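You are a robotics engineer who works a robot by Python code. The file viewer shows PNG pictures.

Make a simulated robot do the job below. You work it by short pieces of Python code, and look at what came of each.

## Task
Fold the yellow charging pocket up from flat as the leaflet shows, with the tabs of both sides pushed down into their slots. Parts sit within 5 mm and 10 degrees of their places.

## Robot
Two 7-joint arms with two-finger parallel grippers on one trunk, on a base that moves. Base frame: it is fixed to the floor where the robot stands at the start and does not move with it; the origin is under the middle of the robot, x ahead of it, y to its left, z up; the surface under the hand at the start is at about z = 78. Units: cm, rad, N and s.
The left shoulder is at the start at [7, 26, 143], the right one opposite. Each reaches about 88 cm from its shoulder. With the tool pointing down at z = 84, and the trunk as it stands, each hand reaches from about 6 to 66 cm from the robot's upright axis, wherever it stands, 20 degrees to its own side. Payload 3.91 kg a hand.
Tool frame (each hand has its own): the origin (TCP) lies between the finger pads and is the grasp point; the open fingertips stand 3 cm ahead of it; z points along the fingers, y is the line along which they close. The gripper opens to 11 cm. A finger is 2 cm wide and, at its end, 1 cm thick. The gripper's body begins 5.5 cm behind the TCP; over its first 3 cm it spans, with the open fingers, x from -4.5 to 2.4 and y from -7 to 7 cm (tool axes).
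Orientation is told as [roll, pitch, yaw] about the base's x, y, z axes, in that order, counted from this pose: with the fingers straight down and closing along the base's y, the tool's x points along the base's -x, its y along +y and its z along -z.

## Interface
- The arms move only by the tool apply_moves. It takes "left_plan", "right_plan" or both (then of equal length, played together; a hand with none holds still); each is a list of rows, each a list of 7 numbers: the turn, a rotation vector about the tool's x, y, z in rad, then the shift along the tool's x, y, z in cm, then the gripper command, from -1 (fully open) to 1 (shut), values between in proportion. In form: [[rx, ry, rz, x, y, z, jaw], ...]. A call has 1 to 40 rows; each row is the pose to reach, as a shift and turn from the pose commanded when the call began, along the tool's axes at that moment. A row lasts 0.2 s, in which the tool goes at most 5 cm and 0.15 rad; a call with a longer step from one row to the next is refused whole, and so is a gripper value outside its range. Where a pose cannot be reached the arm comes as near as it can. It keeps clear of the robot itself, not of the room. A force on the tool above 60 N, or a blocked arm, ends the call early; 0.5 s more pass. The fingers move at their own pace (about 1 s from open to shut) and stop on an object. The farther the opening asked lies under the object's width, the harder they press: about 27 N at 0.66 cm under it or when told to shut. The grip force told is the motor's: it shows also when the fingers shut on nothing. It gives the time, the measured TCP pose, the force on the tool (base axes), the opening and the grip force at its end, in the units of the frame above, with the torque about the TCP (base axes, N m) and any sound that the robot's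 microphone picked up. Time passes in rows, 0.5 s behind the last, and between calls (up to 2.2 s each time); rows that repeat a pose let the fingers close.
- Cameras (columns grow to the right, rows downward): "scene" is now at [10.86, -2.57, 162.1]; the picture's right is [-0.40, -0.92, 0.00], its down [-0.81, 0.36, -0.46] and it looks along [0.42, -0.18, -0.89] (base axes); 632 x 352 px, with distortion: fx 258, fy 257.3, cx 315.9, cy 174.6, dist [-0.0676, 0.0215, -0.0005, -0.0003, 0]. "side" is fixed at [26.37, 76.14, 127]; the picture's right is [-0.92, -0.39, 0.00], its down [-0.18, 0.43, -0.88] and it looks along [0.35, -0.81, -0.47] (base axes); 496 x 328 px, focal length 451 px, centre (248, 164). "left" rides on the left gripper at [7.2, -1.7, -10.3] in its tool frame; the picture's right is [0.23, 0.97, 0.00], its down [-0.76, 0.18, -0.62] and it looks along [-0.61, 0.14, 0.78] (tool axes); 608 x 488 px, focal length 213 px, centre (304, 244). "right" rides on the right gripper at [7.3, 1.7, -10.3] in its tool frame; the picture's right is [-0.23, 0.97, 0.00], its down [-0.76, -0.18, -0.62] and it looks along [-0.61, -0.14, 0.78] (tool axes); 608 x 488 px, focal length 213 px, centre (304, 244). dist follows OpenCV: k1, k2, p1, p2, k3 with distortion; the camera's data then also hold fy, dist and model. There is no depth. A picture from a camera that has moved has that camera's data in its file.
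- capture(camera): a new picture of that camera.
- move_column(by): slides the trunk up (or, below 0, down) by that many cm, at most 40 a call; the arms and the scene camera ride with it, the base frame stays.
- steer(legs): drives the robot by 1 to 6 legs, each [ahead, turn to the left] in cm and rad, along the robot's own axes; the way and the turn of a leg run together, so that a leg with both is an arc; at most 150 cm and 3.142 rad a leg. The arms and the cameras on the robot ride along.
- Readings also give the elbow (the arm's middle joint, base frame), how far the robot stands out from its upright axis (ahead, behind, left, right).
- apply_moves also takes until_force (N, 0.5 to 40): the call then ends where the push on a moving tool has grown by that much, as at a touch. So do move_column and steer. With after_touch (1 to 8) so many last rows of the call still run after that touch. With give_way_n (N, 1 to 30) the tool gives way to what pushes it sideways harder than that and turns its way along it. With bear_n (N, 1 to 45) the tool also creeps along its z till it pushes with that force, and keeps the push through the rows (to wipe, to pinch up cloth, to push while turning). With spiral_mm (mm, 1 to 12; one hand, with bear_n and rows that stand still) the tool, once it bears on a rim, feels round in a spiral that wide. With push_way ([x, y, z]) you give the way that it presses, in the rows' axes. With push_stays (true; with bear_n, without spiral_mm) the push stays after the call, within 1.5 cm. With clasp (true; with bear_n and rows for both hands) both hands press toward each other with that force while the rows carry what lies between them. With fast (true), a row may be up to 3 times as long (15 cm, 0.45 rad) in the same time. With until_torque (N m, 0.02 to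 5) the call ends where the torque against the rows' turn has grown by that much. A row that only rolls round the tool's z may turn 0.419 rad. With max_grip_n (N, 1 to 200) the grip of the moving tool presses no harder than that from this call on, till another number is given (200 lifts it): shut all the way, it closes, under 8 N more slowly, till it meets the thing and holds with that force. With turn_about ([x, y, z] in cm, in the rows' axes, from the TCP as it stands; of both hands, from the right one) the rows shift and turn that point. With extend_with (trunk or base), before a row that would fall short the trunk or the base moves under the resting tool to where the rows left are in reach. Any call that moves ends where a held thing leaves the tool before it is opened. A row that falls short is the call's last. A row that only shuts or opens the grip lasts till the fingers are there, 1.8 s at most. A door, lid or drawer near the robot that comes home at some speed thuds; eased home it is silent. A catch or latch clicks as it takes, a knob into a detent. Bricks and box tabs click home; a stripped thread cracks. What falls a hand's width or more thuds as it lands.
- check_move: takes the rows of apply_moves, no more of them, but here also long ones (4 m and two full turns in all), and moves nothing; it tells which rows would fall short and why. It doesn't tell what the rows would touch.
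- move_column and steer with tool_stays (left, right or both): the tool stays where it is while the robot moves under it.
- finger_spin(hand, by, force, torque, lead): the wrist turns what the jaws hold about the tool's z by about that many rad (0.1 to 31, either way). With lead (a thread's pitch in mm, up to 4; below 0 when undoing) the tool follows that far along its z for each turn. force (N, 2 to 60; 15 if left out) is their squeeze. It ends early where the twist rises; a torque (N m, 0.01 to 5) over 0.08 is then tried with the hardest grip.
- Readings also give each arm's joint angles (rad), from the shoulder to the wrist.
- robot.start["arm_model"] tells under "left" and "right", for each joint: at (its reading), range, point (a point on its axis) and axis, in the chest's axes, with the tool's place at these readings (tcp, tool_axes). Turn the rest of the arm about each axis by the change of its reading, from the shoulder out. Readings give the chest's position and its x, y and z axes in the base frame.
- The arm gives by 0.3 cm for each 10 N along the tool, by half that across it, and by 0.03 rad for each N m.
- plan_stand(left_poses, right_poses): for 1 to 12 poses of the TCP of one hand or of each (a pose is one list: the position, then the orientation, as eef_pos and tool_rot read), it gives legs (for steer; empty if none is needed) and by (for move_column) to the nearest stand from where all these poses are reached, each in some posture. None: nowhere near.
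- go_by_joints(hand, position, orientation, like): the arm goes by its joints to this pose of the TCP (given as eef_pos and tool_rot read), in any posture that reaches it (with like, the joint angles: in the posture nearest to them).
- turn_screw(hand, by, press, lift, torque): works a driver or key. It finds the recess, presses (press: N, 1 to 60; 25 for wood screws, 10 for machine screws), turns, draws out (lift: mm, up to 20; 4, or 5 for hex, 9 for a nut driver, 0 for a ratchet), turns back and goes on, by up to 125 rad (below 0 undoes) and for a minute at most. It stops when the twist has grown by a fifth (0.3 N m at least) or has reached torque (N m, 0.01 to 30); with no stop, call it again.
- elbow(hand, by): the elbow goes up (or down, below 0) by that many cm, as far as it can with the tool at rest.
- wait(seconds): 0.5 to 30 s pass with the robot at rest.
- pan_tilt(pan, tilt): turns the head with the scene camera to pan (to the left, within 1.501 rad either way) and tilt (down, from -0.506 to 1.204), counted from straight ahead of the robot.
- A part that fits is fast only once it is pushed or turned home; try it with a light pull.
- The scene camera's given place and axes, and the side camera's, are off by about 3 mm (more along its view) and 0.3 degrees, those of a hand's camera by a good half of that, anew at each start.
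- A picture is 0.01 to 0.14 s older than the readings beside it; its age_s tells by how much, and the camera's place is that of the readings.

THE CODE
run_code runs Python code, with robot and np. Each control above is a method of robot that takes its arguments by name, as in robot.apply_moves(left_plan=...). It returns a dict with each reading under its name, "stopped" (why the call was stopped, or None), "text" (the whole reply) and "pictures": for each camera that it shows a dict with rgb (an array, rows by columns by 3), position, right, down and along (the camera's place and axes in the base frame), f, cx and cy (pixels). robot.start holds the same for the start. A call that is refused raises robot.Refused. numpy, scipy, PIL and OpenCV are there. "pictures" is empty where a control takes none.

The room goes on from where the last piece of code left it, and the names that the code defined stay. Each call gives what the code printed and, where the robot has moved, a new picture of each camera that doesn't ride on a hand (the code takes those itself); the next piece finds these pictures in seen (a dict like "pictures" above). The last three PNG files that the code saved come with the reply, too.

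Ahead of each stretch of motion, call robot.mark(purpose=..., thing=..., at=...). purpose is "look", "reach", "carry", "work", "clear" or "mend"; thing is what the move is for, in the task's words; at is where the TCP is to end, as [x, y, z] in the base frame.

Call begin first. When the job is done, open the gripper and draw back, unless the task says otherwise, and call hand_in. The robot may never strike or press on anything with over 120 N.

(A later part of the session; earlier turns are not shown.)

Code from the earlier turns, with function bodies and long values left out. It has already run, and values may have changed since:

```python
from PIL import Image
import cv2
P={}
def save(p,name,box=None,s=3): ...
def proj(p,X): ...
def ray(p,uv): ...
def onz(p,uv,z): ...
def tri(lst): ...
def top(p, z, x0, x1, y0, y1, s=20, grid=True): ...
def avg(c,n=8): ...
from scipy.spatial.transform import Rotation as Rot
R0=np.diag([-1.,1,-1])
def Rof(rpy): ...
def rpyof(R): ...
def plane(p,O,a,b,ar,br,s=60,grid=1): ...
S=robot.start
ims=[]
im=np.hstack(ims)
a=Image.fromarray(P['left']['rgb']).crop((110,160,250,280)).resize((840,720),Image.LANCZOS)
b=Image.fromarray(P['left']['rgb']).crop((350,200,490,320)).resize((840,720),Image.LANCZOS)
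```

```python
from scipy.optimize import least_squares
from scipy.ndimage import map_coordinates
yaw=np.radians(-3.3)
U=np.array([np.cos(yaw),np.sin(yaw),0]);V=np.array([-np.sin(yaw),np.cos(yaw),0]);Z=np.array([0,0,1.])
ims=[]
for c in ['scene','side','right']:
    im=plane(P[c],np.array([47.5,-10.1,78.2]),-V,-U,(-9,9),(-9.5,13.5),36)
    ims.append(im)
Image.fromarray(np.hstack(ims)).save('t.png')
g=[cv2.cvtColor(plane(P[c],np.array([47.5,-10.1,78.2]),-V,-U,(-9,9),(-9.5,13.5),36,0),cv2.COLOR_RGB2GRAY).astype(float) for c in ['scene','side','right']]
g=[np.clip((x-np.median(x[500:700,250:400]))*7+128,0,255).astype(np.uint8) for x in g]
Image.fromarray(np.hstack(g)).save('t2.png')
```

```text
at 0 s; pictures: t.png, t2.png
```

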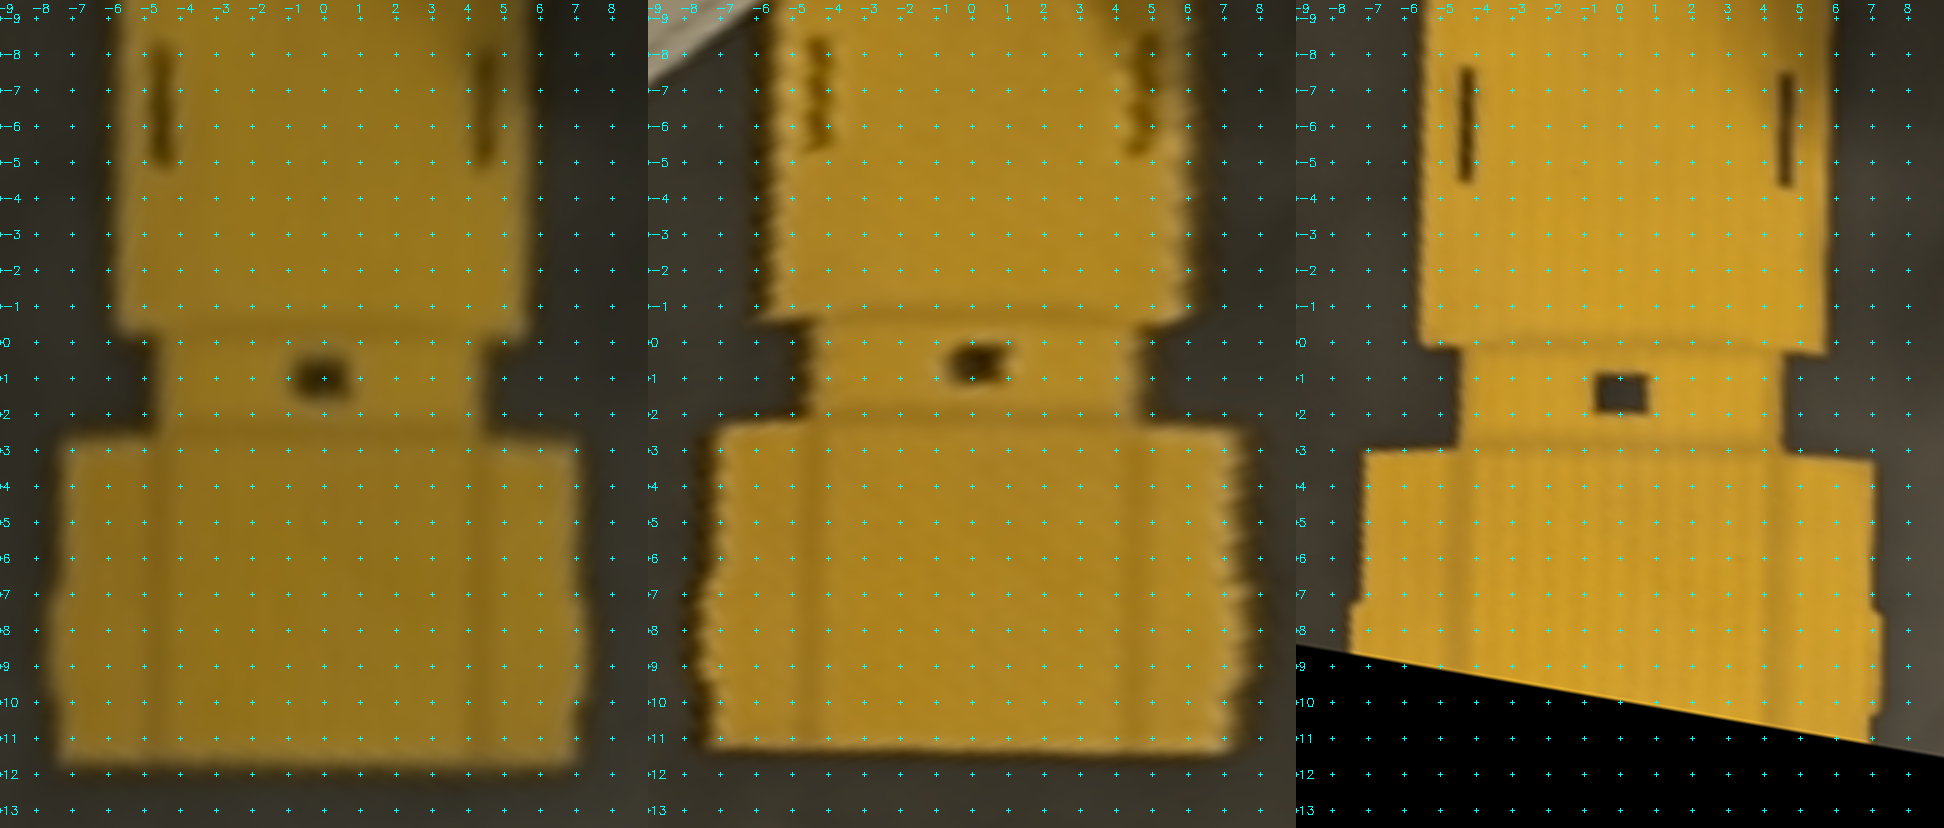

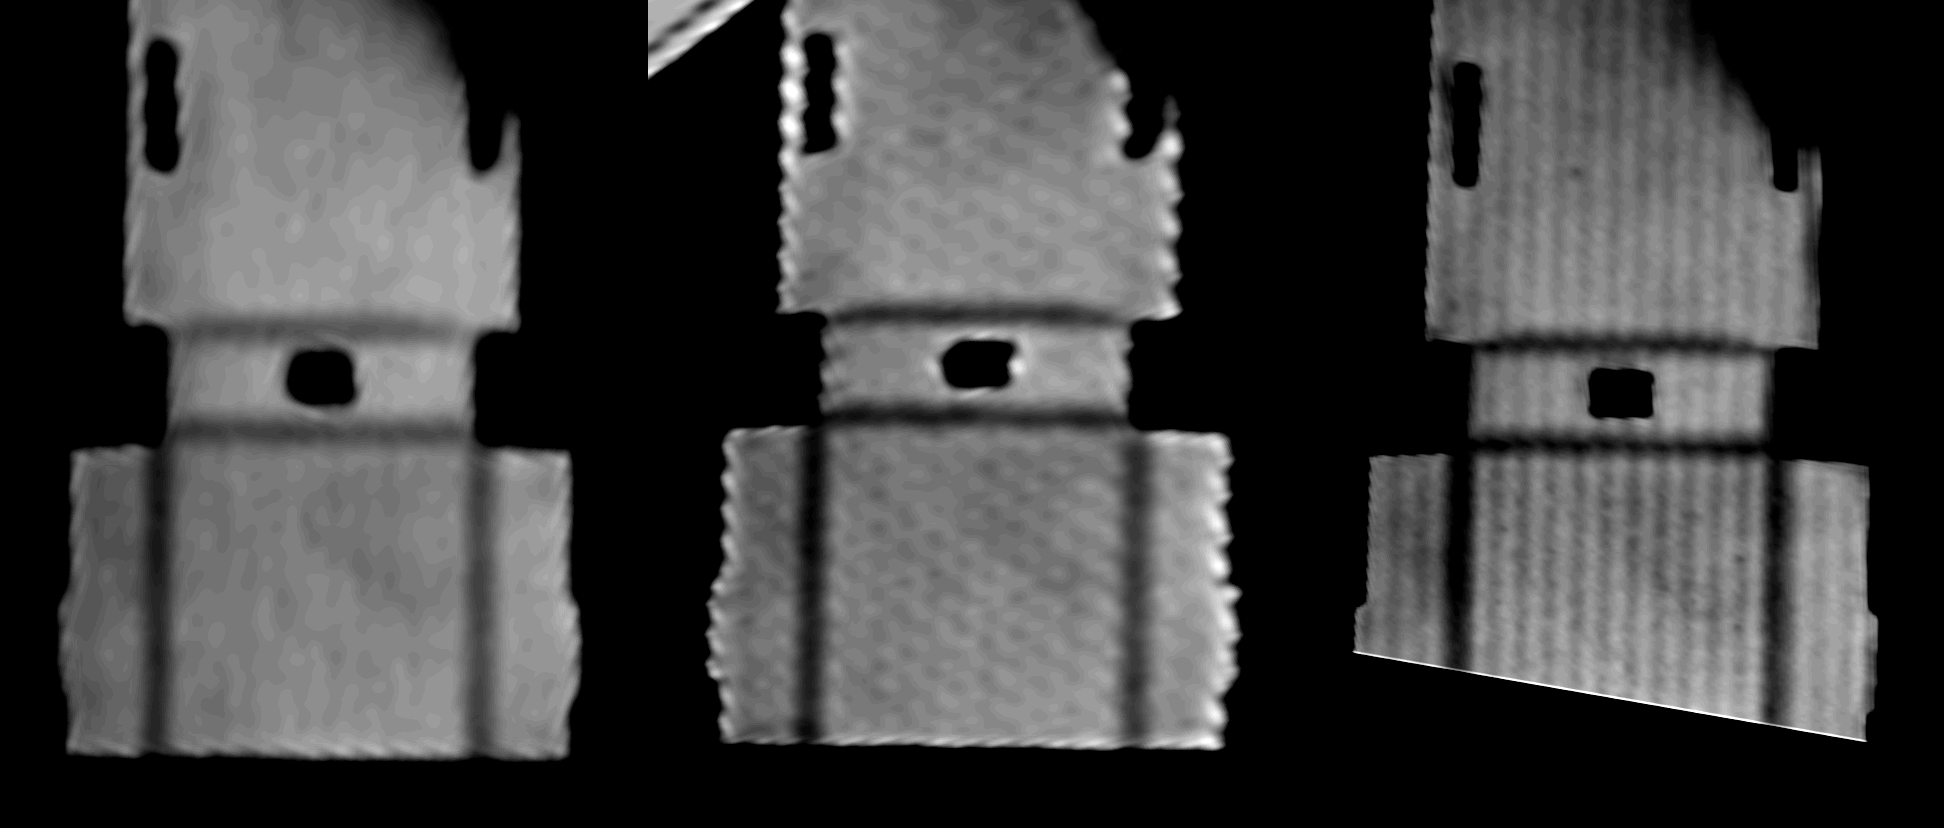

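```python
from scipy.spatial.transform import Slerp
def rot(ax,deg): return Rot.from_rotvec(np.asarray(ax,float)*np.radians(deg)).as_matrix()
last=dict(robot.start)
CMD={h:[np.array(S[h+'_eef_pos'],float),Rof(S[h+'_tool_rot']),-1.] for h in ('left','right')}
def jaw(w): return float(np.clip(1-2*w/11.0,-1,1))
def rows(h,path):
    p0,Rr,_=CMD[h]
    return [[*map(float,Rot.from_matrix(Rr.T@R).as_rotvec()),*map(float,Rr.T@(p-p0)),float(j)] for p,R,j in path]
def interp(a,b,n,ease=False):
    sl=Slerp([0,1],Rot.from_matrix([a[1],b[1]])); out=[]
    for i in range(1,n+1):
        t=i/n
        if ease: t=0.5*t+0.5*(3*t*t-2*t**3)
        out.append([a[0]+(b[0]-a[0])*t,sl(min(t,1)).as_matrix(),a[2]+(b[2]-a[2])*t])
    return out
def show(r):
    print('t',r.get('time'),'stopped',r['stopped'])
    for h in ('left','right'):
        if h+'_eef_pos' in r:
            print(' ',h,r[h+'_eef_pos'],r[h+'_tool_rot'],'F',r[h+'_wrist_force'],'T',r[h+'_wrist_torque'],'w',r[h+'_width'],'g',r[h+'_grip_force'],'q',r[h+'_joint angles'],'el',r[h+'_elbow'])
    for l in r['text'].split('\n'):
        if not l.startswith(('left_','right_','time','robot x','stands','chest axes','head')) or 'mean' in l: print('  |',l)
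def go(left=None,right=None,quiet=False,**kw):
    global last
    a={}
    if left is not None: a['left_plan']=rows('left',left)
    if right is not None: a['right_plan']=rows('right',right)
    r=robot.apply_moves(**a,**kw); last=r
    for h,pa in (('left',left),('right',right)):
        if pa is None: continue
        if r['stopped'] or 'bear_n' in kw or 'give_way_n' in kw:
            CMD[h]=[np.array(r[h+'_eef_pos'],float),pa[-1][1] if np.allclose(pa[-1][1],CMD[h][1],atol=1e-6) or not r['stopped'] else Rof(r[h+'_tool_rot']),pa[-1][2]]
        else: CMD[h]=[pa[-1][0].copy(),pa[-1][1].copy(),pa[-1][2]]
    if not quiet: show(r)
    return r
def chk(left=None,right=None):
    a={}
    if left is not None: a['left_plan']=rows('left',left)
    if right is not None: a['right_plan']=rows('right',right)
    print(robot.check_move(**a)['text'])
AM=S['arm_model']
def fk(h,q):
    m=AM[h]; R=np.eye(3); t=np.zeros(3); pts=[]
    for i in range(7):
        p=np.array(m['point'][i]); pts.append(R@p+t)
        Ri=Rot.from_rotvec(np.array(m['axis'][i])*(q[i]-m['at'][i])).as_matrix()
        t=t+R@(p-Ri@p); R=R@Ri
    return R@np.array(m['tcp'])+t, R@np.array(m['tool_axes']).T, np.array(pts)
def ik(h,p,R,q0,chest,w=0.02):
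    rg=np.array(AM[h]['range']); mid=rg.mean(1); hw=(rg[:,1]-rg[:,0])/2
    def f(q):
        a,b,_=fk(h,q); return np.r_[a+chest-p,30*Rot.from_matrix(b@R.T).as_rotvec(),w*(q-q0),0.1*((q-mid)/hw)**5]
    s=least_squares(f,np.clip(q0,rg[:,0]+1e-3,rg[:,1]-1e-3),bounds=(rg[:,0],rg[:,1]))
    return s.x,np.linalg.norm(s.fun[:6]),np.min(np.minimum(s.x-rg[:,0],rg[:,1]-s.x))
yaw=np.radians(-3.9); O=np.array([47.55,-10.1,78.0])
U=np.array([np.cos(yaw),np.sin(yaw),0]);V=np.array([-np.sin(yaw),np.cos(yaw),0])
def W(u,v,z): return O+u*U+v*V+z*Z
def B(p): d=np.asarray(p)-O; return np.array([d@U,d@V,d[2]])
def Rb(): return Rof([0,0,yaw])
def RL(lean): return rot(U,-lean)@rot(Z,-90)@Rb()   # camera outward(left), leaning to +v
def RR(lean): return rot(U,lean)@rot(Z,90)@Rb()
def RW(phi): return rot(V,phi)@Rb()
def tip(p,R,j): return [p-3*R[:,2],R,j]
print(RL(30)[:,2],RL(30)[:,0],RR(30)[:,2],RR(30)[:,0],RW(-40)[:,2])
seqL=[tip(W(-7,2,0.7),RL(30),1),tip(W(-6,8.3,0),RL(0),1),tip(W(-6,4,1.5),RL(0),1),tip(W(-10,0,0.3),RW(-20),1),tip(W(-5,0,9),RW(0),1),tip(W(4,0,10),RW(15),1),tip(W(2,0,9),RW(-75),1),tip(W(5,0,6),RW(-40),1),tip(W(6,0,1.3),RW(5),1)]
seqR=[tip(W(-6,-8.3,0),RR(0),1),tip(W(-7,-2,0.7),RR(30),1),tip(W(15,-4,0.8),RR(38),1)]
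for d in (10,15,20,25):
    print('d',d)
    for h,sq in (('left',seqL),('right',seqR)):
        q=np.array(S[h+'_joint angles'])
        for p,R,j in sq:
            ch=np.array([0.06,0.03,142.83-d])
            q,e,m=ik(h,p,R,q,ch); print('  ',h,np.round(q,2),round(e,2),round(m,2),np.round(fk(h,q)[2][3]+ch))
im=Image.fromarray(P['scene']['rgb']).crop((290,0,450,140)).resize((1120,980),Image.LANCZOS)
im=np.clip(np.array(im)*1.8,0,255).astype(np.uint8)
uv=(proj(P['scene'],P['right']['position'])-[290,0]+.5)*7; cv2.circle(im,tuple(map(int,uv)),6,(255,0,0),2)
Image.fromarray(im).save('s.png')
```

```text
[-0.03400765 -0.49884214 -0.8660254 ] [ 0.05890297  0.86401993 -0.5       ] [ 0.03400765  0.49884214 -0.8660254 ] [-0.05890297 -0.86401993 -0.5       ] [ 0.64129909 -0.04371939 -0.76604444]
d 10
   left [ 0.73  0.16 -1.27  1.43 -1.02 -0.5   0.72] 0.0 0.45 [ 33.  29. 105.]
   left [ 1.17 -0.09 -1.93  1.32 -1.16 -0.31  1.35] 0.0 0.31 [ 41.  20. 117.]
   left [ 1.19 -0.2  -1.94  1.24 -1.18 -0.26  1.39] 0.0 0.2 [ 41.  16. 118.]
   left [ 0.36 -0.07 -1.19  1.53 -0.42 -1.58  1.55] 0.0 0.33 [21. 20. 98.]
   left [ 0.4  -0.3  -0.87  1.44  0.34 -1.94  0.51] 0.0 0.06 [ 23.  12. 101.]
   left [ 0.65 -0.4  -0.65  1.02  0.64 -2.01  0.05] 4.28 0.0 [ 30.  10. 107.]
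   left [ 0.15 -0.26 -1.24  1.2   1.16 -0.28  0.1 ] 0.0 0.14 [13. 14. 98.]
   left [ 0.58 -0.11 -1.43  1.34  0.6  -1.35  0.79] 0.0 0.29 [ 28.  19. 102.]
   left [ 0.8  -0.4  -0.47  0.48 -0.67 -1.36  1.19] 1.55 0.0 [ 34.  10. 111.]
   right [ 1.18  0.43 -1.94  1.73 -1.08 -0.43  1.33] 0.0 0.38 [ 40. -39. 118.]
   right [ 0.85  0.67 -1.57  1.76 -0.73 -0.3   0.82] 0.0 0.74 [ 31. -47. 112.]
   right [ 1.09  0.3  -1.69  0.63 -0.76  0.54  0.48] 0.0 0.6 [ 40. -34. 115.]
d 15
   left [ 0.22 -0.4   0.03  1.39 -1.47 -1.45 -0.1 ] 3.25 0.0 [18. 11. 94.]
   left [ 0.25 -0.17 -0.68  1.6   0.08 -1.91 -1.02] 0.0 0.1 [19. 18. 93.]
   left [ 0.34 -0.21 -0.84  1.53  0.34 -1.93 -1.1 ] 0.0 0.08 [21. 16. 94.]
   left [ 0.43 -0.07 -1.4   1.66  0.44 -1.74  0.9 ] 0.0 0.27 [23. 20. 94.]
   left [ 0.39 -0.36 -0.72  1.51  0.   -2.01  0.72] 1.71 0.0 [22. 11. 97.]
   left [ 0.67 -0.4  -0.63  1.08  0.55 -2.01  0.13] 4.79 0.0 [ 30.  10. 103.]
   left [ 0.98 -0.37 -2.57  1.18  1.47 -1.65  1.  ] 3.15 0.0 [ 34.  11. 106.]
   left [ 0.67 -0.09 -1.46  1.48  0.56 -1.51  0.84] 0.0 0.31 [31. 20. 99.]
   left [ 0.91 -0.4  -0.44  0.46 -1.04 -1.37  1.54] 1.41 0.0 [ 36.  10. 109.]
   right [ 1.33  0.43 -2.01  1.88 -1.11 -0.37  1.48] 0.0 0.35 [ 41. -39. 118.]
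   right [ 0.97  0.7  -1.6   1.91 -0.79 -0.31  0.98] 0.0 0.61 [ 32. -48. 110.]
   right [ 1.15  0.42 -1.61  0.89 -0.82  0.41  0.56] 0.0 0.64 [ 40. -39. 113.]
d 20
   left [ 0.18 -0.32 -0.58  1.73  0.95 -1.92 -1.9 ] 0.0 0.08 [16. 12. 89.]
   left [ 0.27 -0.2  -0.64  1.7   0.   -2.01 -0.98] 1.21 0.0 [19. 17. 88.]
   left [ 0.31 -0.27 -0.7   1.62  0.   -2.01 -0.9 ] 1.39 0.0 [20. 14. 89.]
   left [ 0.43 -0.09 -1.29  1.79  0.21 -1.88  1.03] 0.0 0.13 [23. 20. 89.]
   left [ 0.42 -0.39 -0.71  1.54  0.   -2.01  0.72] 5.07 0.0 [23. 10. 93.]
   left [ 0.7  -0.4  -0.61  1.12  0.51 -2.01  0.16] 7.25 0.0 [31. 10. 98.]
   left [ 1.14 -0.19 -2.09  1.68 -0.29 -1.87  2.33] 0.0 0.14 [ 40.  16. 106.]
   left [ 0.69 -0.08 -1.23  1.61 -0.19 -1.65  1.36] 0.0 0.32 [32. 20. 95.]
   left [ 0.63 -0.4  -0.64  1.09  0.43 -1.88  0.25] 2.72 0.0 [29. 10. 97.]
   right [ 1.47  0.42 -2.05  2.   -1.13 -0.29  1.6 ] 0.0 0.34 [ 42. -39. 118.]
   right [ 1.11  0.73 -1.64  2.03 -0.84 -0.3   1.13] 0.0 0.48 [ 34. -49. 109.]
   right [ 1.23  0.5  -1.61  1.07 -0.85  0.37  0.67] 0.0 0.62 [ 40. -41. 111.]
d 25
   left [ 0.16 -0.39 -0.47  1.87  0.5  -2.01 -1.56] 0.01 0.0 [15. 10. 84.]
   left [ 0.28 -0.21 -0.63  1.75  0.   -2.01 -0.98] 4.75 0.0 [20. 16. 83.]
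   left [ 0.34 -0.29 -0.69  1.67  0.   -2.01 -0.9 ] 4.87 0.0 [21. 13. 85.]
   left [ 0.4  -0.15 -1.15  1.88  0.   -2.01  1.09] 0.29 0.0 [23. 18. 84.]
   left [ 0.47 -0.4  -0.73  1.56  0.07 -2.01  0.68] 8.31 0.0 [24.  9. 89.]
   left [ 0.75 -0.4  -0.61  1.15  0.5  -2.01  0.18] 10.24 0.0 [32. 10. 94.]
   left [ 1.18 -0.15 -1.98  1.79 -0.25 -1.93  2.19] 0.0 0.08 [ 41.  18. 103.]
   left [ 0.72 -0.1  -1.21  1.7   0.03 -1.76  1.13] 0.0 0.24 [33. 19. 91.]
   left [ 0.72 -0.4  -0.72  1.11  0.64 -2.01  0.12] 2.19 0.0 [31.  9. 94.]
   right [ 1.61  0.42 -2.07  2.1  -1.13 -0.2   1.7 ] 0.0 0.33 [ 43. -39. 118.]
   right [ 1.25  0.74 -1.68  2.14 -0.89 -0.26  1.28] 0.0 0.37 [ 35. -49. 108.]
   right [ 1.32  0.55 -1.64  1.2  -0.87  0.37  0.77] 0.0 0.6 [ 40. -43. 109.]
at 0 s; pictures: s.png
```

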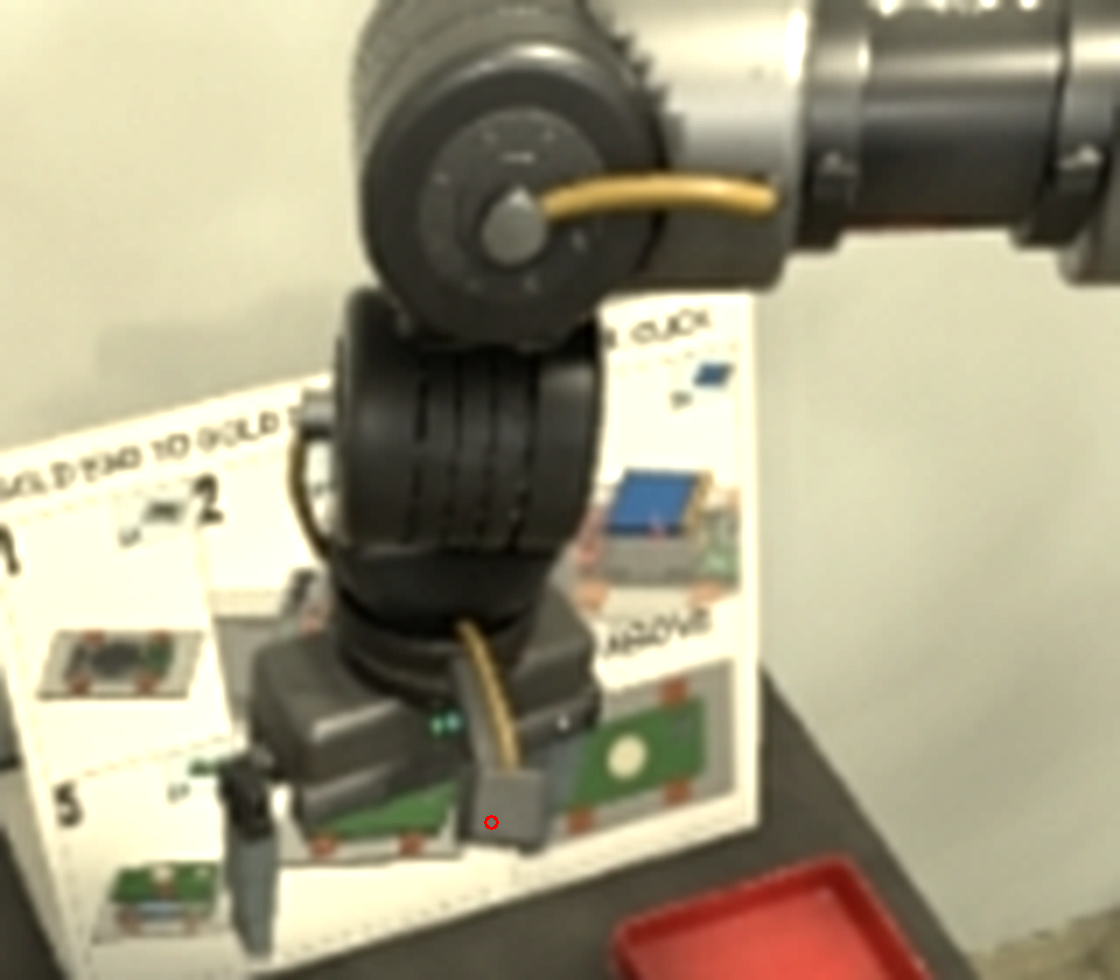

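```python
print('L top right',tri([(P['left'],(80,243.5)),(P['scene'],(229.5,116))]))
print('L bot right',tri([(P['left'],(239.5,19.5)),(P['scene'],(253,198)),(P['right'],(511,97)),(P['side'],(272.5,201))]))
print('L bot left',tri([(P['left'],(480,170)),(P['side'],(95,330))]), 'top left',tri([(P['scene'],(82,141)),(P['side'],(-18,133))]))
print('R bot left',tri([(P['left'],(62,92)),(P['scene'],(302.5,147)),(P['right'],(359,203))]))
print('R top left', tri([(P['scene'],(284,64)),(P['side'],(200,26))]))
print('knob',tri([(P['scene'],(366.5,183)),(P['right'],(245,65.5)),(P['side'],(370.5,124))]))
def inbase(p,R,hd,dx=0):
    Rz=rot(Z,-hd); return Rz@(p-np.array([dx,0,0])),Rz@R
import itertools,time
t0=time.time()
for hd,d in itertools.product((0,-12,-22),(5,12,19)):
    out=[]
    for h,sq in (('left',seqL),('right',seqR)):
        for p,R,j in sq:
            ch=np.array([0.06,0.03,142.83-d]); pp,RR_=inbase(p,R,hd)
            best=None
            for q0 in ([1.1,0.1,-1.8,1.4,-0.9,-0.5,1.2],[0.7,0,-1.3,1.4,0,-1.5,1]):
                q,e,m=ik(h,pp,RR_,np.array(q0),ch,0.003)
                sc=m if e<0.05 else -e
                if best is None or sc>best: best=sc
            out.append(round(best,2))
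    print(hd,d,np.array(out))
print(time.time()-t0)
```

```text
L top right (array([ 65.98876352,   0.6501768 , 104.25134995]), [array([-0.1,  0.6]), array([0. , 0.1])])
L bot right (array([51.22768837,  4.03260239, 78.34923766]), [array([-0.7,  1. ]), array([-0.4, -0.2]), array([0.1, 1.6]), array([2.1, 0.9])])
L bot left (array([60.68446387, 44.76725887, 79.59884185]), [array([-0.4,  5.8]), array([6.8, 2.2])]) top left (array([ 75.55237219,  42.37556727, 104.34111363]), [array([-1.7, -1.5]), array([3.7, 3.1])])
R bot left (array([ 64.00507926, -20.04072063,  78.15506785]), [array([-0.4, -0.2]), array([-0.2,  0.2]), array([-0.3,  0.2])])
R top left (array([ 79.68781161, -21.0653007 , 105.63669992]), [array([-0.9, -1.6]), array([1.7, 1.8])])
knob (array([ 38.82550445, -33.4801719 ,  82.73507852]), [array([-0.5,  0. ]), array([0.1, 2.8]), array([1.4, 0. ])])
0 5 [ 0.54  0.31  0.2   0.34  0.12 -3.2   0.05  0.31 -2.71  0.42  0.7   0.32]
0 12 [ 0.59  0.31  0.2   0.34  0.   -3.03  0.13  0.35 -1.36  0.37  0.64  0.61]
0 19 [ 0.55  0.3   0.2   0.16 -2.53 -2.15  0.15  0.33 -1.94  0.35  0.51  0.6 ]
-12 5 [ 0.7   0.38  0.36  0.49  0.13  0.12  0.2   0.5   0.18  0.39  0.63 -3.4 ]
-12 12 [ 0.63  0.35  0.34  0.3  -1.67  0.19  0.09  0.44  0.21  0.36  0.59 -0.1 ]
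-12 19 [ 0.57  0.35  0.35  0.09 -6.4   0.11 -0.24  0.27  0.19  0.36  0.56  0.43]
-22 5 [ 0.77  0.4   0.38  0.47  0.09  0.2   0.1   0.56  0.33  0.36  0.55 -6.82]
-22 12 [ 0.64  0.36  0.35  0.25 -2.94  0.04 -0.81  0.36  0.2   0.34  0.56 -3.65]
-22 19 [ 0.45  0.35  0.35  0.04 -7.88  0.   -3.34  0.18  0.01  0.34  0.54 -1.  ]
11.25814175605774
at 0 s; pictures: none, as the robot has not moved
```

```python
def seqs(phis=(0,-15,-15,-10,-3)):
    RH=RR(40)@rot(Z,0)
    L=[tip(W(-7,6,12),RL(25),1),tip(W(-7,2,0.7),RL(30),1),tip(W(-7,2,0.7),RL(30),1),tip(W(-7,6,2),RL(15),1),tip(W(-6,8.3,0),RL(0),1),tip(W(-6,4,1.5),RL(15),1),tip(W(-8,6,5),RL(10),1),tip(W(-9.5,0,4),RW(0),-1),tip(W(-9.5,0,0.1),RW(phis[0]),-1),tip(W(-7,0,7),RW(phis[1]),-1),tip(W(0,0,9.5),RW(phis[2]),-1),tip(W(6,0,7),RW(phis[3]),-1),tip(W(7.8,0,1.5),RW(phis[4]),-1)]
    R=[tip(W(-6,-10,12),RR(0),1),tip(W(-6,-8.3,0),RR(0),1),tip(W(-6,-4,1.5),RR(15),1),tip(W(-7,-3,4),RR(30),1),tip(W(-7,-1,0.7),RR(30),1),tip(W(-7,-1,0.7),RR(30),1),tip(W(-3,-3,5),RR(30),1)]+[tip(W(16,-4,0.8),RH,1)]*6
    return L,R
def emu(sq,hd,dx,d):
    out=[]
    for p,R,j in sq:
        pp,R2=inbase(p,R,hd,dx); out.append([pp+d*Z,R2,j])
    return out
L,R_=seqs()
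for hd,dx,d in [(0,0,0),(0,0,10),(-10,4,8),(-15,8,3),(-15,8,8),(-18,10,0)]:
    print('==',hd,dx,d)
    try: chk(emu(L,hd,dx,d),emu(R_,hd,dx,d))
    except Exception as e: print(e)
```

```text
== 0 0 0
left hand would fall short: row 1, 2, 3, 4, 5, 6, 7, 8, 9, 10, 11, 12, 13 (row 1: the arm would meet the robot's body; short by 26.5 cm and 1.518 rad; the last pose is in reach with the trunk moved by -25.0 cm; with extend_with the robot looks for a place from which the rows are in reach)
right hand would fall short: row 8, 9, 10, 11, 12, 13 (row 8: the arm is stretched; short by 4.0 cm and 0.035 rad; the last pose is in reach with the trunk moved by -15.0 cm; with extend_with the robot looks for a place from which the rows are in reach)
== 0 0 10
left hand would fall short: row 1, 2, 3, 4, 5, 6, 7, 8, 9, 10, 11, 12, 13 (row 1: the arm would meet the robot's body; short by 24.9 cm and 1.571 rad; the last pose is in reach with the trunk moved by -15.0 cm; with extend_with the robot looks for a place from which the rows are in reach)
== -10 4 8
left hand would fall short: row 1, 2, 3, 4, 5, 6, 7, 8, 9, 10, 11, 12, 13 (row 1: the arm would meet the robot's body; short by 26.7 cm and 1.501 rad; another posture of the arm reaches the last pose; with extend_with the robot looks for a place from which the rows are in reach)
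== -15 8 3
left hand would fall short: row 1, 2, 3, 4, 5, 6, 7, 8, 9, 10, 11, 12, 13 (row 1: the arm would meet the robot's body; short by 30.6 cm and 1.396 rad; another posture of the arm reaches the last pose; with extend_with the robot looks for a place from which the rows are in reach)
right hand would fall short: row 8, 9, 10, 11, 12, 13 (row 8: the arm is stretched; short by 1.1 cm and 0.0 rad; the last pose is in reach with the trunk moved by -15.0 cm; with extend_with the robot looks for a place from which the rows are in reach)
== -15 8 8
left hand would fall short: row 1, 2, 3, 4, 5, 6, 7, 8, 9, 10, 11, 12, 13 (row 1: the arm would meet the robot's body; short by 28.6 cm and 1.344 rad; another posture of the arm reaches the last pose; with extend_with the robot looks for a place from which the rows are in reach)
== -18 10 0
left hand would fall short: row 1, 2, 3, 4, 5, 6, 7, 8, 9, 10, 11, 12, 13 (row 1: the arm would meet the robot's body; short by 31.6 cm and 1.274 rad; another posture of the arm reaches the last pose; with extend_with the robot looks for a place from which the rows are in reach)
right hand would fall short: row 8, 9, 10, 11, 12, 13 (row 8: the arm is stretched; short by 2.7 cm and 0.017 rad; the last pose is in reach with the trunk moved by -15.0 cm; with extend_with the robot looks for a place from which the rows are in reach)
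at 0 s; pictures: scene, side
```

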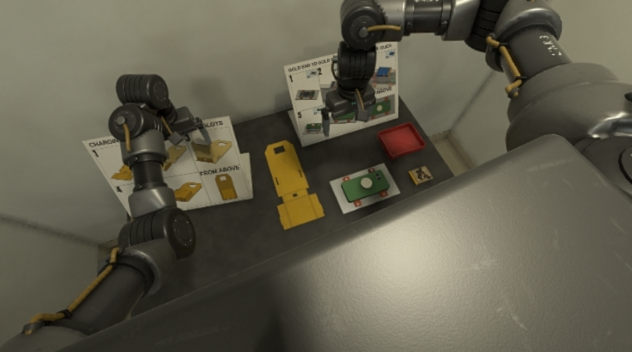

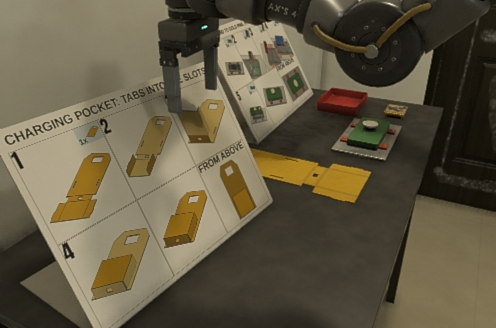

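```python
tgt=tip(W(-7,6,18),RL(25),1)
print(tgt[0])
for name,way in {
 'a':[[np.array([52,18,106.]),rot(U,-35)@rot(Z,-20)@Rb(),0]],
 'b':[[np.array([50,25,105.]),rot(U,-30)@rot(Z,-45)@Rb(),0]],
 'c':[[np.array([50,14,104.]),rot(U,-45)@Rb(),0]],
 'd':[[np.array([46,16,100.]),RL(25),0]],
 'e':[[np.array([48,16,110.]),RL(25),0]],
 'f':[[np.array([44,16,96.]),Rb(),0]],
 }.items():
    print(name); chk(way+[tgt])
def ps(sq): return [[*map(float,p),*map(float,rpyof(R))] for p,R,j in sq]
print(robot.plan_stand(left_poses=ps(L[1:]),right_poses=ps(R_[1:]))['text'])
ch=np.array([0.06,0.03,142.83])
q0=np.array(S['left_joint angles'])
for like in ([1.1,0.3,-1.6,1.6,-0.9,-0.3,1.1],[0.9,0.2,-1.4,1.6,-0.6,-0.8,1.1]):
    q,e,m=ik('left',tgt[0],tgt[1],np.array(like),ch); print(np.round(q,2),e,m)
    for t in np.linspace(0,1,9):
        p,R,pts=fk('left',q0+(q-q0)*t); print(np.round(p+ch,1),np.round(rpyof(R),2),np.round(pts[3]+ch))
```

```text
[41.0605353  -2.37286851 98.71892336]
a
left hand would fall short: row 1, 2 (row 1: the arm would meet the robot's body; short by 10.0 cm and 0.716 rad; another posture of the arm reaches the last pose; with extend_with the robot looks for a place from which the rows are in reach)
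b
left hand would fall short: row 1, 2 (row 1: the arm would meet the robot's body; short by 15.3 cm and 0.977 rad; another posture of the arm reaches the last pose; with extend_with the robot looks for a place from which the rows are in reach)
c
left hand would fall short: row 1, 2 (row 1: the arm would meet the robot's body; short by 11.3 cm and 0.768 rad; another posture of the arm reaches the last pose; with extend_with the robot looks for a place from which the rows are in reach)
d
left hand would fall short: row 1, 2 (row 1: the arm would meet the robot's body; short by 15.4 cm and 1.571 rad; another posture of the arm reaches the last pose; with extend_with the robot looks for a place from which the rows are in reach)
e
left hand would fall short: row 1, 2 (row 1: the arm would meet the robot's body; short by 13.9 cm and 1.588 rad; another posture of the arm reaches the last pose; with extend_with the robot looks for a place from which the rows are in reach)
f
left hand would fall short: row 1, 2 (row 1: the arm would meet the robot's body; short by 14.7 cm and 0.052 rad; another posture of the arm reaches the last pose; with extend_with the robot looks for a place from which the rows are in reach)
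legs: [[0.0, -0.588], [27.04, 0.0], [0.0, 0.588]]
by: -10.0
[ 1.14  0.24 -1.7   1.73 -0.95 -0.34  1.23] 3.759030425886394e-05 0.5163174441440423
[ 61.7  14.6 104.6] [ 0. -0.  0.] [ 32.  20. 115.]
[ 66.9  11.2 109.8] [ 0.09 -0.33 -0.14] [ 34.  21. 117.]
[ 69.5   6.  114.7] [ 0.2  -0.59 -0.36] [ 36.  22. 118.]
[ 6.930e+01 -1.000e-01  1.177e+02] [ 0.34 -0.77 -0.67] [ 37.  24. 120.]
[ 66.4  -6.  118. ] [ 0.47 -0.83 -1.03] [ 38.  25. 121.]
[ 61.3 -10.1 115.4] [ 0.52 -0.8  -1.33] [ 39.  27. 122.]
[ 55.  -11.2 110.5] [ 0.43 -0.72 -1.52] [ 40.  28. 124.]
[ 48.   -8.6 104.4] [ 0.24 -0.6  -1.61] [ 41.  30. 125.]
[41.1 -2.4 98.7] [ 0.   -0.44 -1.64] [ 41.  32. 127.]
[ 1.14  0.24 -1.69  1.73 -0.96 -0.34  1.23] 4.6639980661639044e-05 0.5063867458572735
[ 61.7  14.6 104.6] [ 0. -0.  0.] [ 32.  20. 115.]
[ 66.9  11.3 109.8] [ 0.09 -0.33 -0.14] [ 34.  21. 117.]
[ 69.5   6.1 114.5] [ 0.2  -0.59 -0.36] [ 36.  22. 118.]
[ 69.3  -0.  117.5] [ 0.34 -0.76 -0.67] [ 37.  24. 119.]
[ 66.4  -5.8 117.9] [ 0.47 -0.83 -1.03] [ 38.  25. 121.]
[ 61.4  -9.9 115.3] [ 0.51 -0.8  -1.32] [ 39.  27. 122.]
[ 55.  -11.1 110.4] [ 0.43 -0.72 -1.52] [ 40.  28. 124.]
[ 48.1  -8.6 104.3] [ 0.24 -0.59 -1.61] [ 40.  30. 125.]
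[41.1 -2.4 98.7] [ 0.   -0.44 -1.64] [ 41.  32. 127.]
at 0 s; pictures: scene, side
```

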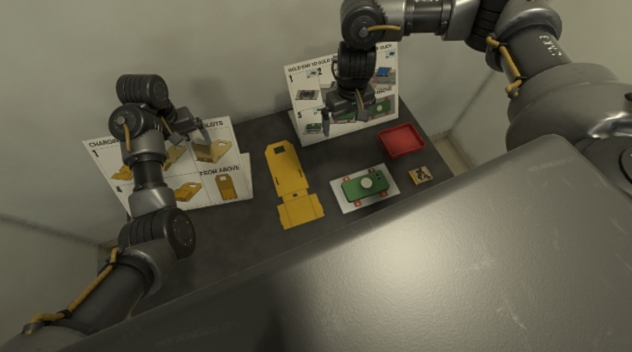

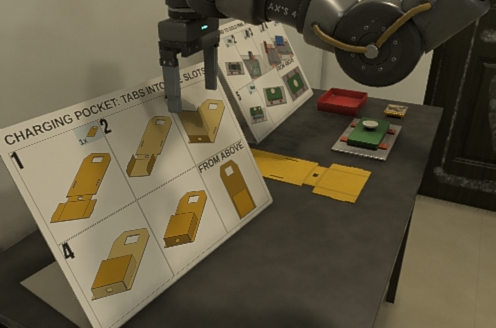

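```python
LB=np.array([51.2,4.0,78.2]);LT=np.array([66.0,0.65,104.3]);Ld=np.array([9.5,41.3,0]);
def d_rect(X,o,a,b):
    s=np.clip((X-o)@a/(a@a),0,1);t=np.clip((X-o)@b/(b@b),0,1)
    return np.linalg.norm(X-o-s[:,None]*a-t[:,None]*b,axis=1)
def boxpts(x,y,z,st=1.0):
    g=[np.linspace(a,b,max(2,int(np.ceil((b-a)/st))+1)) for a,b in (x,y,z)]
    G=np.stack(np.meshgrid(*g,indexing='ij'),-1); m=np.ones(G.shape[:3],bool); m[1:-1,1:-1,1:-1]=False
    return G[m]
def handpts(h,w):
    cy=-1.7 if h=='left' else 1.7
    a=np.linspace(0,2*np.pi,24,endpoint=False)
    cyl=np.array([[5.2*np.cos(t),5.2*np.sin(t),z] for t in a for z in np.arange(-24,-12,1.5)])
    return np.vstack([boxpts((-1,1),(w/2,w/2+1.2),(-5.5,3)),boxpts((-1,1),(-w/2-1.2,-w/2),(-5.5,3)),boxpts((-4.5,2.4),(-7,7),(-8.5,-5.5)),boxpts((-4.5,3.2),(-6.5,6.5),(-12.5,-8.5)),boxpts((6,10),(cy-1.8,cy+1.8),(-13.3,-9.3)),cyl])
def stand(sq,hd,xy,d):
    Rz=rot(Z,-hd); return [[Rz@(p-np.array([*xy,0]))+d*Z,Rz@R,j] for p,R,j in sq]
HD,XY,DD=-15,(6.92,-0.91),8
tgt=stand([tip(W(-7,8,8),RL(25),1)],HD,XY,DD)[0]; print(tgt[0])
hp=handpts('left',11)
for like in ([1.1,0.5,-1.6,1.8,-0.9,-0.3,1.1],[0.9,0.4,-1.4,1.8,-0.6,-0.8,1.1],[0.7,0.3,-1.2,1.8,-0.6,-0.8,1.1]):
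    q,e,m=ik('left',tgt[0],tgt[1],np.array(like),ch); print(np.round(q,2),e,m)
    o=[]
    for t in np.r_[np.linspace(0,.2,9),.3,.4,.6,.8,1]:
        p,R,pts=fk('left',q0+(q-q0)*t); o.append(round(d_rect(hp@R.T+p+ch,LB,LT-LB,Ld).min(),1))
    print(np.array(o), np.round(pts[3]+ch))
    print([np.round(fk('left',q0+(q-q0)*t)[0]+ch) for t in (.2,.4,.6,.8)])
```

```text
[32.97079907  9.3857836  96.71892336]
[ 0.92  0.59 -1.64  2.13 -0.92 -0.67  1.36] 9.042278039605775e-05 0.38502215862794653
[ 2.8  2.3  1.8  1.4  1.1  1.6  2.2  2.6  3.3  5.8  6.6  7.8  8.9 18.5] [ 33.  45. 123.]
[array([ 68.,  13., 112.]), array([ 67.,   8., 116.]), array([ 61.,   2., 113.]), array([ 49.,   2., 104.])]
[ 0.91  0.59 -1.63  2.13 -0.92 -0.67  1.35] 9.410219511847495e-05 0.38532828787776063
[ 2.8  2.3  1.8  1.4  1.1  1.6  2.1  2.5  3.2  5.6  6.4  7.7  8.9 18.5] [ 33.  45. 122.]
[array([ 68.,  14., 112.]), array([ 67.,   8., 115.]), array([ 61.,   2., 112.]), array([ 49.,   2., 104.])]
[ 0.9   0.59 -1.61  2.13 -0.94 -0.68  1.35] 0.00010100966446729978 0.38597661425595664
[ 2.8  2.3  1.8  1.5  1.1  1.5  2.   2.4  3.   5.4  6.2  7.5  8.9 18.5] [ 33.  45. 122.]
[array([ 68.,  14., 112.]), array([ 67.,   8., 115.]), array([ 61.,   3., 112.]), array([ 49.,   2., 104.])]
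at 0 s; pictures: none, as the robot has not moved
```

```python
q,e,m=ik('left',tgt[0],tgt[1],np.array([1.1,0.5,-1.6,1.8,-0.9,-0.3,1.1]),ch); qL=q
way=[]
for t in np.linspace(0.1,1,10):
    p,R,_=fk('left',q0+(q-q0)*t); way.append([p+ch,R,1])
chk(way)
for dp in ([-4,0,0],[-5,0,2],[-5,3,2],[-8,8,0],[-12,15,0]):
    print(dp); chk([[CMD['left'][0]+dp,CMD['left'][1],1]])
chk([[np.array([52,30,104.]),CMD['left'][1],1],[np.array([40,30,100.]),RL(30),1],tgt])
tgtR=stand([tip(W(-6,-10,8),RR(0),1)],HD,XY,DD)[0]; print(tgtR[0]); chk(right=[tgtR])
```

```text
every row is in reach
[-4, 0, 0]
left hand would fall short: row 1 (row 1: the arm would meet the robot's body; short by 3.0 cm and 0.0 rad; another posture of the arm reaches the last pose; with extend_with the robot looks for a place from which the rows are in reach)
[-5, 0, 2]
left hand would fall short: row 1 (row 1: the arm would meet the robot's body; short by 4.3 cm and 0.0 rad; another posture of the arm reaches the last pose; with extend_with the robot looks for a place from which the rows are in reach)
[-5, 3, 2]
left hand would fall short: row 1 (row 1: the arm would meet the robot's body; short by 5.7 cm and 0.0 rad; another posture of the arm reaches the last pose; with extend_with the robot looks for a place from which the rows are in reach)
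[-8, 8, 0]
left hand would fall short: row 1 (row 1: the arm would meet the robot's body; short by 10.3 cm and 0.0 rad; another posture of the arm reaches the last pose; with extend_with the robot looks for a place from which the rows are in reach)
[-12, 15, 0]
left hand would fall short: row 1 (row 1: the arm would meet the robot's body; short by 18.5 cm and 0.0 rad; another posture of the arm reaches the last pose; with extend_with the robot looks for a place from which the rows are in reach)
left hand would fall short: row 1, 2, 3 (row 1: the arm would meet the robot's body; short by 17.0 cm and 0.0 rad; another posture of the arm reaches the last pose; with extend_with the robot looks for a place from which the rows are in reach)
[37.66157703 -9.32909898 97.        ]
every row is in reach
at 0 s; pictures: scene, side
```

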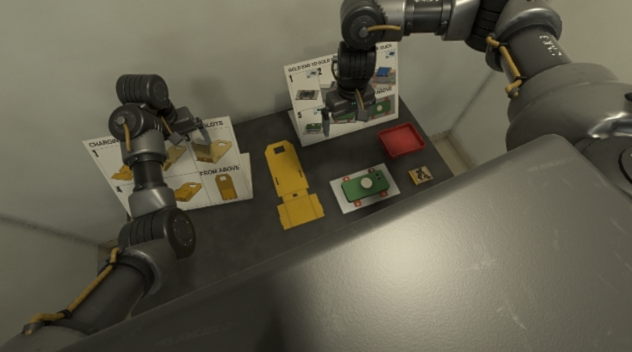

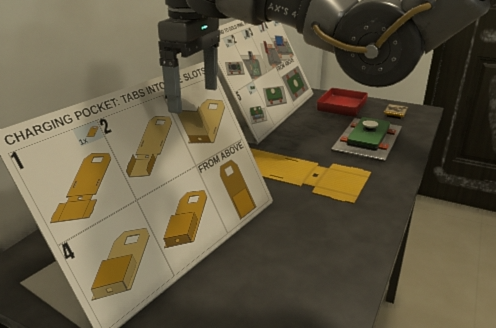

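```python
def jpath(ex,n):
    out=[]
    for t in np.linspace(0,1,n+1)[1:]:
        s=np.array([t+e*t*(1-t) for e in ex])
        p,R,_=fk('left',q0+(qL-q0)*s); out.append([p+ch,R,min(1,-1+4*t)])
    return out
for ex in ([0.6,0.6,0.6,0.8,0.5,-0.7,0],[0.8,0.4,0.8,0.9,0.8,-0.8,0.3],[0.5,0.3,0.5,0.7,0.3,-0.3,0]):
    w=jpath(ex,30)
    print(ex,np.round([d_rect(hp@R.T+p,LB,LT-LB,Ld).min() for p,R,j in w[:14]],1))
    print([np.round(x[0]).tolist() for x in w[2::3]])
    print(np.round([rpyof(x[1]) for x in w[2::3]],2).tolist())
    chk(w[2::3])
    chk(w[2::3]+stand(L[1:],HD,XY,DD))
chk(right=[tgtR]+stand(R_[1:],HD,XY,DD))
```

```text
[0.6, 0.6, 0.6, 0.8, 0.5, -0.7, 0] [2.7 2.7 2.9 3.6 4.5 5.2 5.7 6.  6.2 6.3 6.4 6.4 6.5 6.8]
[[65.0, 16.0, 110.0], [66.0, 15.0, 114.0], [65.0, 13.0, 116.0], [63.0, 10.0, 115.0], [60.0, 8.0, 113.0], [56.0, 7.0, 109.0], [51.0, 7.0, 105.0], [45.0, 7.0, 102.0], [39.0, 8.0, 99.0], [33.0, 9.0, 97.0]]
[[0.24, -0.26, -0.14], [0.47, -0.44, -0.37], [0.68, -0.52, -0.64], [0.81, -0.54, -0.91], [0.85, -0.52, -1.13], [0.8, -0.49, -1.29], [0.68, -0.47, -1.39], [0.49, -0.46, -1.44], [0.26, -0.46, -1.43], [-0.0, -0.44, -1.38]]
every row is in reach
left hand would fall short: row 17, 18, 19, 20, 21 (row 17: joint 5, 7 at its end (1 is at the shoulder); short by 1.9 cm and 0.436 rad; another posture of the arm reaches the last pose; with extend_with the robot looks for a place from which the rows are in reach)
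[0.8, 0.4, 0.8, 0.9, 0.8, -0.8, 0.3] [2.8 2.9 3.2 4.1 5.  5.7 6.1 6.4 6.6 6.8 6.8 6.9 7.3 8. ]
[[64.0, 15.0, 111.0], [65.0, 12.0, 115.0], [64.0, 9.0, 116.0], [61.0, 7.0, 115.0], [57.0, 5.0, 112.0], [53.0, 5.0, 108.0], [48.0, 5.0, 104.0], [43.0, 6.0, 101.0], [38.0, 8.0, 98.0], [33.0, 9.0, 97.0]]
[[0.26, -0.27, -0.16], [0.5, -0.45, -0.41], [0.71, -0.53, -0.7], [0.84, -0.54, -0.98], [0.87, -0.51, -1.19], [0.8, -0.47, -1.34], [0.67, -0.45, -1.43], [0.48, -0.44, -1.46], [0.25, -0.44, -1.44], [-0.0, -0.44, -1.38]]
every row is in reach
left hand would fall short: row 17, 18, 19, 20, 21 (row 17: joint 5, 7 at its end (1 is at the shoulder); short by 1.9 cm and 0.436 rad; another posture of the arm reaches the last pose; with extend_with the robot looks for a place from which the rows are in reach)
[0.5, 0.3, 0.5, 0.7, 0.3, -0.3, 0] [2.4 2.2 2.6 3.6 4.5 5.3 6.  6.5 6.8 6.9 6.9 6.9 7.  7.5]
[[65.0, 15.0, 110.0], [67.0, 12.0, 115.0], [66.0, 9.0, 117.0], [63.0, 6.0, 116.0], [60.0, 3.0, 114.0], [55.0, 2.0, 110.0], [50.0, 2.0, 106.0], [44.0, 4.0, 102.0], [39.0, 6.0, 99.0], [33.0, 9.0, 97.0]]
[[0.19, -0.29, -0.13], [0.38, -0.5, -0.36], [0.56, -0.62, -0.64], [0.7, -0.66, -0.92], [0.75, -0.65, -1.16], [0.71, -0.61, -1.32], [0.59, -0.58, -1.41], [0.42, -0.54, -1.44], [0.22, -0.5, -1.43], [-0.0, -0.44, -1.38]]
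every row is in reach
left hand would fall short: row 17, 18, 19, 20, 21 (row 17: joint 5, 7 at its end (1 is at the shoulder); short by 1.9 cm and 0.436 rad; another posture of the arm reaches the last pose; with extend_with the robot looks for a place from which the rows are in reach)
every row is in reach
at 0 s; pictures: scene, side
```

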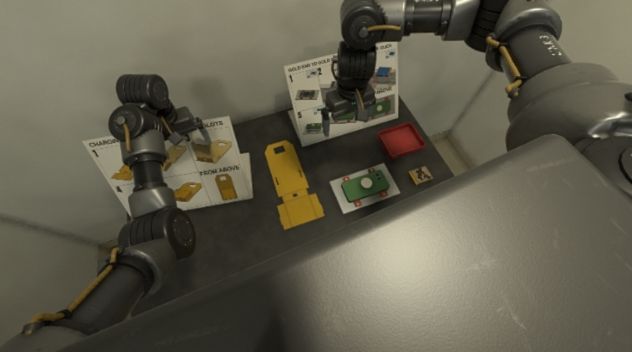

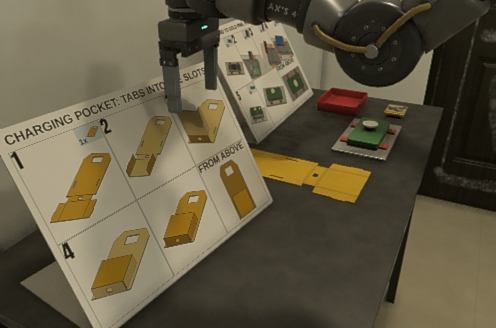

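```python
def RW(phi): return rot(V,phi)@rot(Z,180)@Rb()
L,R_=seqs((0,-10,-10,-5,5))
ex=[0.6,0.6,0.6,0.8,0.5,-0.7,0]
w=jpath(ex,20)
wr=interp(CMD['right'],tgtR,20,True)
for i,x in enumerate(wr): x[2]=min(1,-1+4*(i+1)/20)
for hd,xy,d in [(0,(0,0),10),(-8,(3,0),9),(HD,XY,DD)]:
    print(hd,xy,d); chk(w[1::2]+stand(L[1:],hd,xy,d),wr[1::2]+stand(R_[1:],hd,xy,d))
def steps(h,pa):
    pa=[CMD[h]]+pa
    return max(np.linalg.norm(a[0]-b[0]) for a,b in zip(pa,pa[1:])),max(Rot.from_matrix(a[1].T@b[1]).magnitude() for a,b in zip(pa,pa[1:]))
print(steps('left',w),steps('right',wr))
```

```text
0 (0, 0) 10
left hand would fall short: row 17, 18, 19, 20, 21, 22 (row 17: joint 5, 7 at its end (1 is at the shoulder); short by 4.4 cm and 3.107 rad; no clear posture reaches the last pose from here; it does with the base 10.0 cm ahead and 0.0 to the left and the trunk moved by -15.0; it does with the tool turned by [-0.035, -0.524, 0.0] rad about the base axes; with extend_with the robot looks for a place from which the rows are in reach)
-8 (3, 0) 9
every row is in reach
-15 (6.92, -0.91) 8
every row is in reach
(np.float64(3.735063537536595), 0.18997543375346027) (np.float64(1.4975232132095155), 0.11006248297696905)
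at 0 s; pictures: scene, side
```

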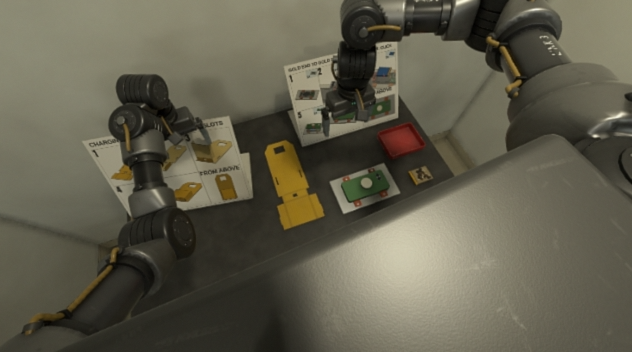

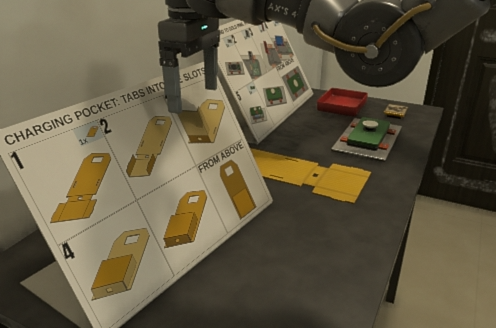

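```python
def resample(h,dense,n):
    pa=[CMD[h]]+dense
    c=np.r_[0,np.cumsum([max(np.linalg.norm(a[0]-b[0])/5,Rot.from_matrix(a[1].T@b[1]).magnitude()/0.15,1e-6) for a,b in zip(pa,pa[1:])])]
    sl=Slerp(c,Rot.from_matrix([x[1] for x in pa])); Pp=np.array([x[0] for x in pa]); J=[x[2] for x in pa]
    return [[np.array([np.interp(s,c,Pp[:,k]) for k in range(3)]),sl(min(s,c[-1])).as_matrix(),np.interp(s,c,J)] for s in np.linspace(0,c[-1],n+1)[1:]]
w=resample('left',jpath(ex,100),20)
print(steps('left',w)); chk(w,wr)
robot.mark(purpose='reach',thing='charging pocket',at=[float(x) for x in tgt[0]])
r=go(w,wr)
```

```text
(np.float64(4.003884509350354), 0.12322611415325654)
every row is in reach
t 4.7 stopped None
  left [32.86, 9.29, 96.84] [-0.002, -0.44, -1.372] F [0.5, -0.7, -0.2] T [-0.03, 0.0, 0.01] w 0.0 g 21.6 q [0.637, 0.569, -1.22, 2.119, -1.223, -0.721, 1.299] el [27.57, 44.06, 116.79]
  right [37.76, -9.37, 96.99] [0.001, 0.006, 1.76] F [-0.6, 0.8, -0.3] T [0.02, 0.01, 0.01] w 0.03 g 21.3 q [1.37, 0.159, -2.082, 1.897, -1.115, -0.356, 1.518] el [43.5, -29.24, 133.68]
  | left joints allow a turn about the tool's z of: [4.363, -1.745]
  | right joints allow a turn about the tool's z of: [1.571, -4.538]
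  | trunk travel left (down, up): [-94.0, 0.0]
  | chest position: [0.08, 0.01, 142.81]
at 5 s; pictures: scene, side
```

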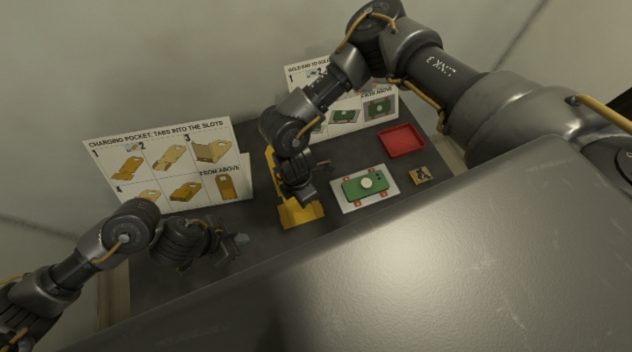

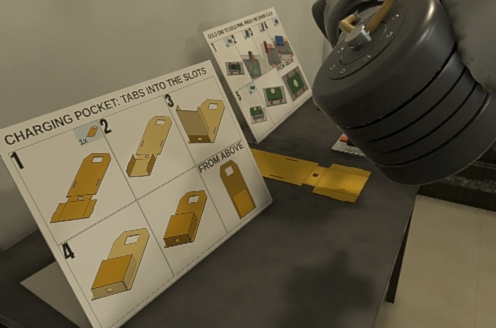

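```python
LOG=[]
def snap(cams=('left','right'),n=4):
    d={c:avg(c,n) for c in cams}
    d['state']={h:(np.array(last[h+'_eef_pos']),Rof(last[h+'_tool_rot']),last[h+'_width']) for h in ('left','right')}
    LOG.append(d); return d
P1=snap(('left','right','scene','side'))
robot.mark(purpose='reach',thing='charging pocket',at=[float(x) for x in tip(W(-7,8,8),RL(25),1)[0]])
r=robot.steer(legs=[[7.0,-0.262]]); show(r); print(r['robot x, y, heading'])
if not r['stopped']:
    r=robot.move_column(by=-8); show(r)
last=r
def sync(hs=('left','right')):
    for h in hs: CMD[h]=[np.array(last[h+'_eef_pos'],float),Rof(last[h+'_tool_rot']),CMD[h][2]]
sync()
P2=snap()
save(P2['left'],'l.png',None,2); save(P2['right'],'r.png',None,2)
```

```text
t 6.7 stopped None
  left [41.07, -0.37, 96.97] [0.0, -0.441, -1.637] F [0.1, -0.3, -0.3] T [-0.02, 0.0, -0.04] w 0.0 g 21.5 q [0.637, 0.569, -1.22, 2.119, -1.223, -0.719, 1.297] el [44.97, 34.48, 116.46]
  right [40.52, -19.67, 96.98] [0.003, 0.002, 1.506] F [-0.3, 0.6, 0.5] T [0.03, -0.02, -0.02] w 0.03 g 21.8 q [1.37, 0.164, -2.082, 1.901, -1.114, -0.356, 1.508] el [41.37, -40.97, 134.09]
  | trunk travel left (down, up): [-94.0, 0.0]
  | chest position: [6.68, -0.98, 142.89]
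[6.86, -0.94, -0.265]
t 8.2 stopped None
  left [40.99, -0.46, 88.97] [0.0, -0.44, -1.637] F [-0.5, -1.4, 0.4] T [0.01, -0.02, -0.02] w 0.0 g 21.2 q [0.639, 0.569, -1.22, 2.121, -1.225, -0.719, 1.299] el [45.06, 34.38, 108.83]
  right [40.66, -19.8, 89.04] [0.003, 0.0, 1.506] F [-0.1, 0.8, -0.9] T [-0.02, 0.0, 0.01] w 0.03 g 21.1 q [1.37, 0.164, -2.079, 1.901, -1.117, -0.356, 1.508] el [41.26, -40.81, 125.98]
  | trunk travel left (down, up): [-86.0, 8.0]
  | chest position: [6.72, -0.95, 135.0]
at 8 s; pictures: scene, side, l.png, r.png
```

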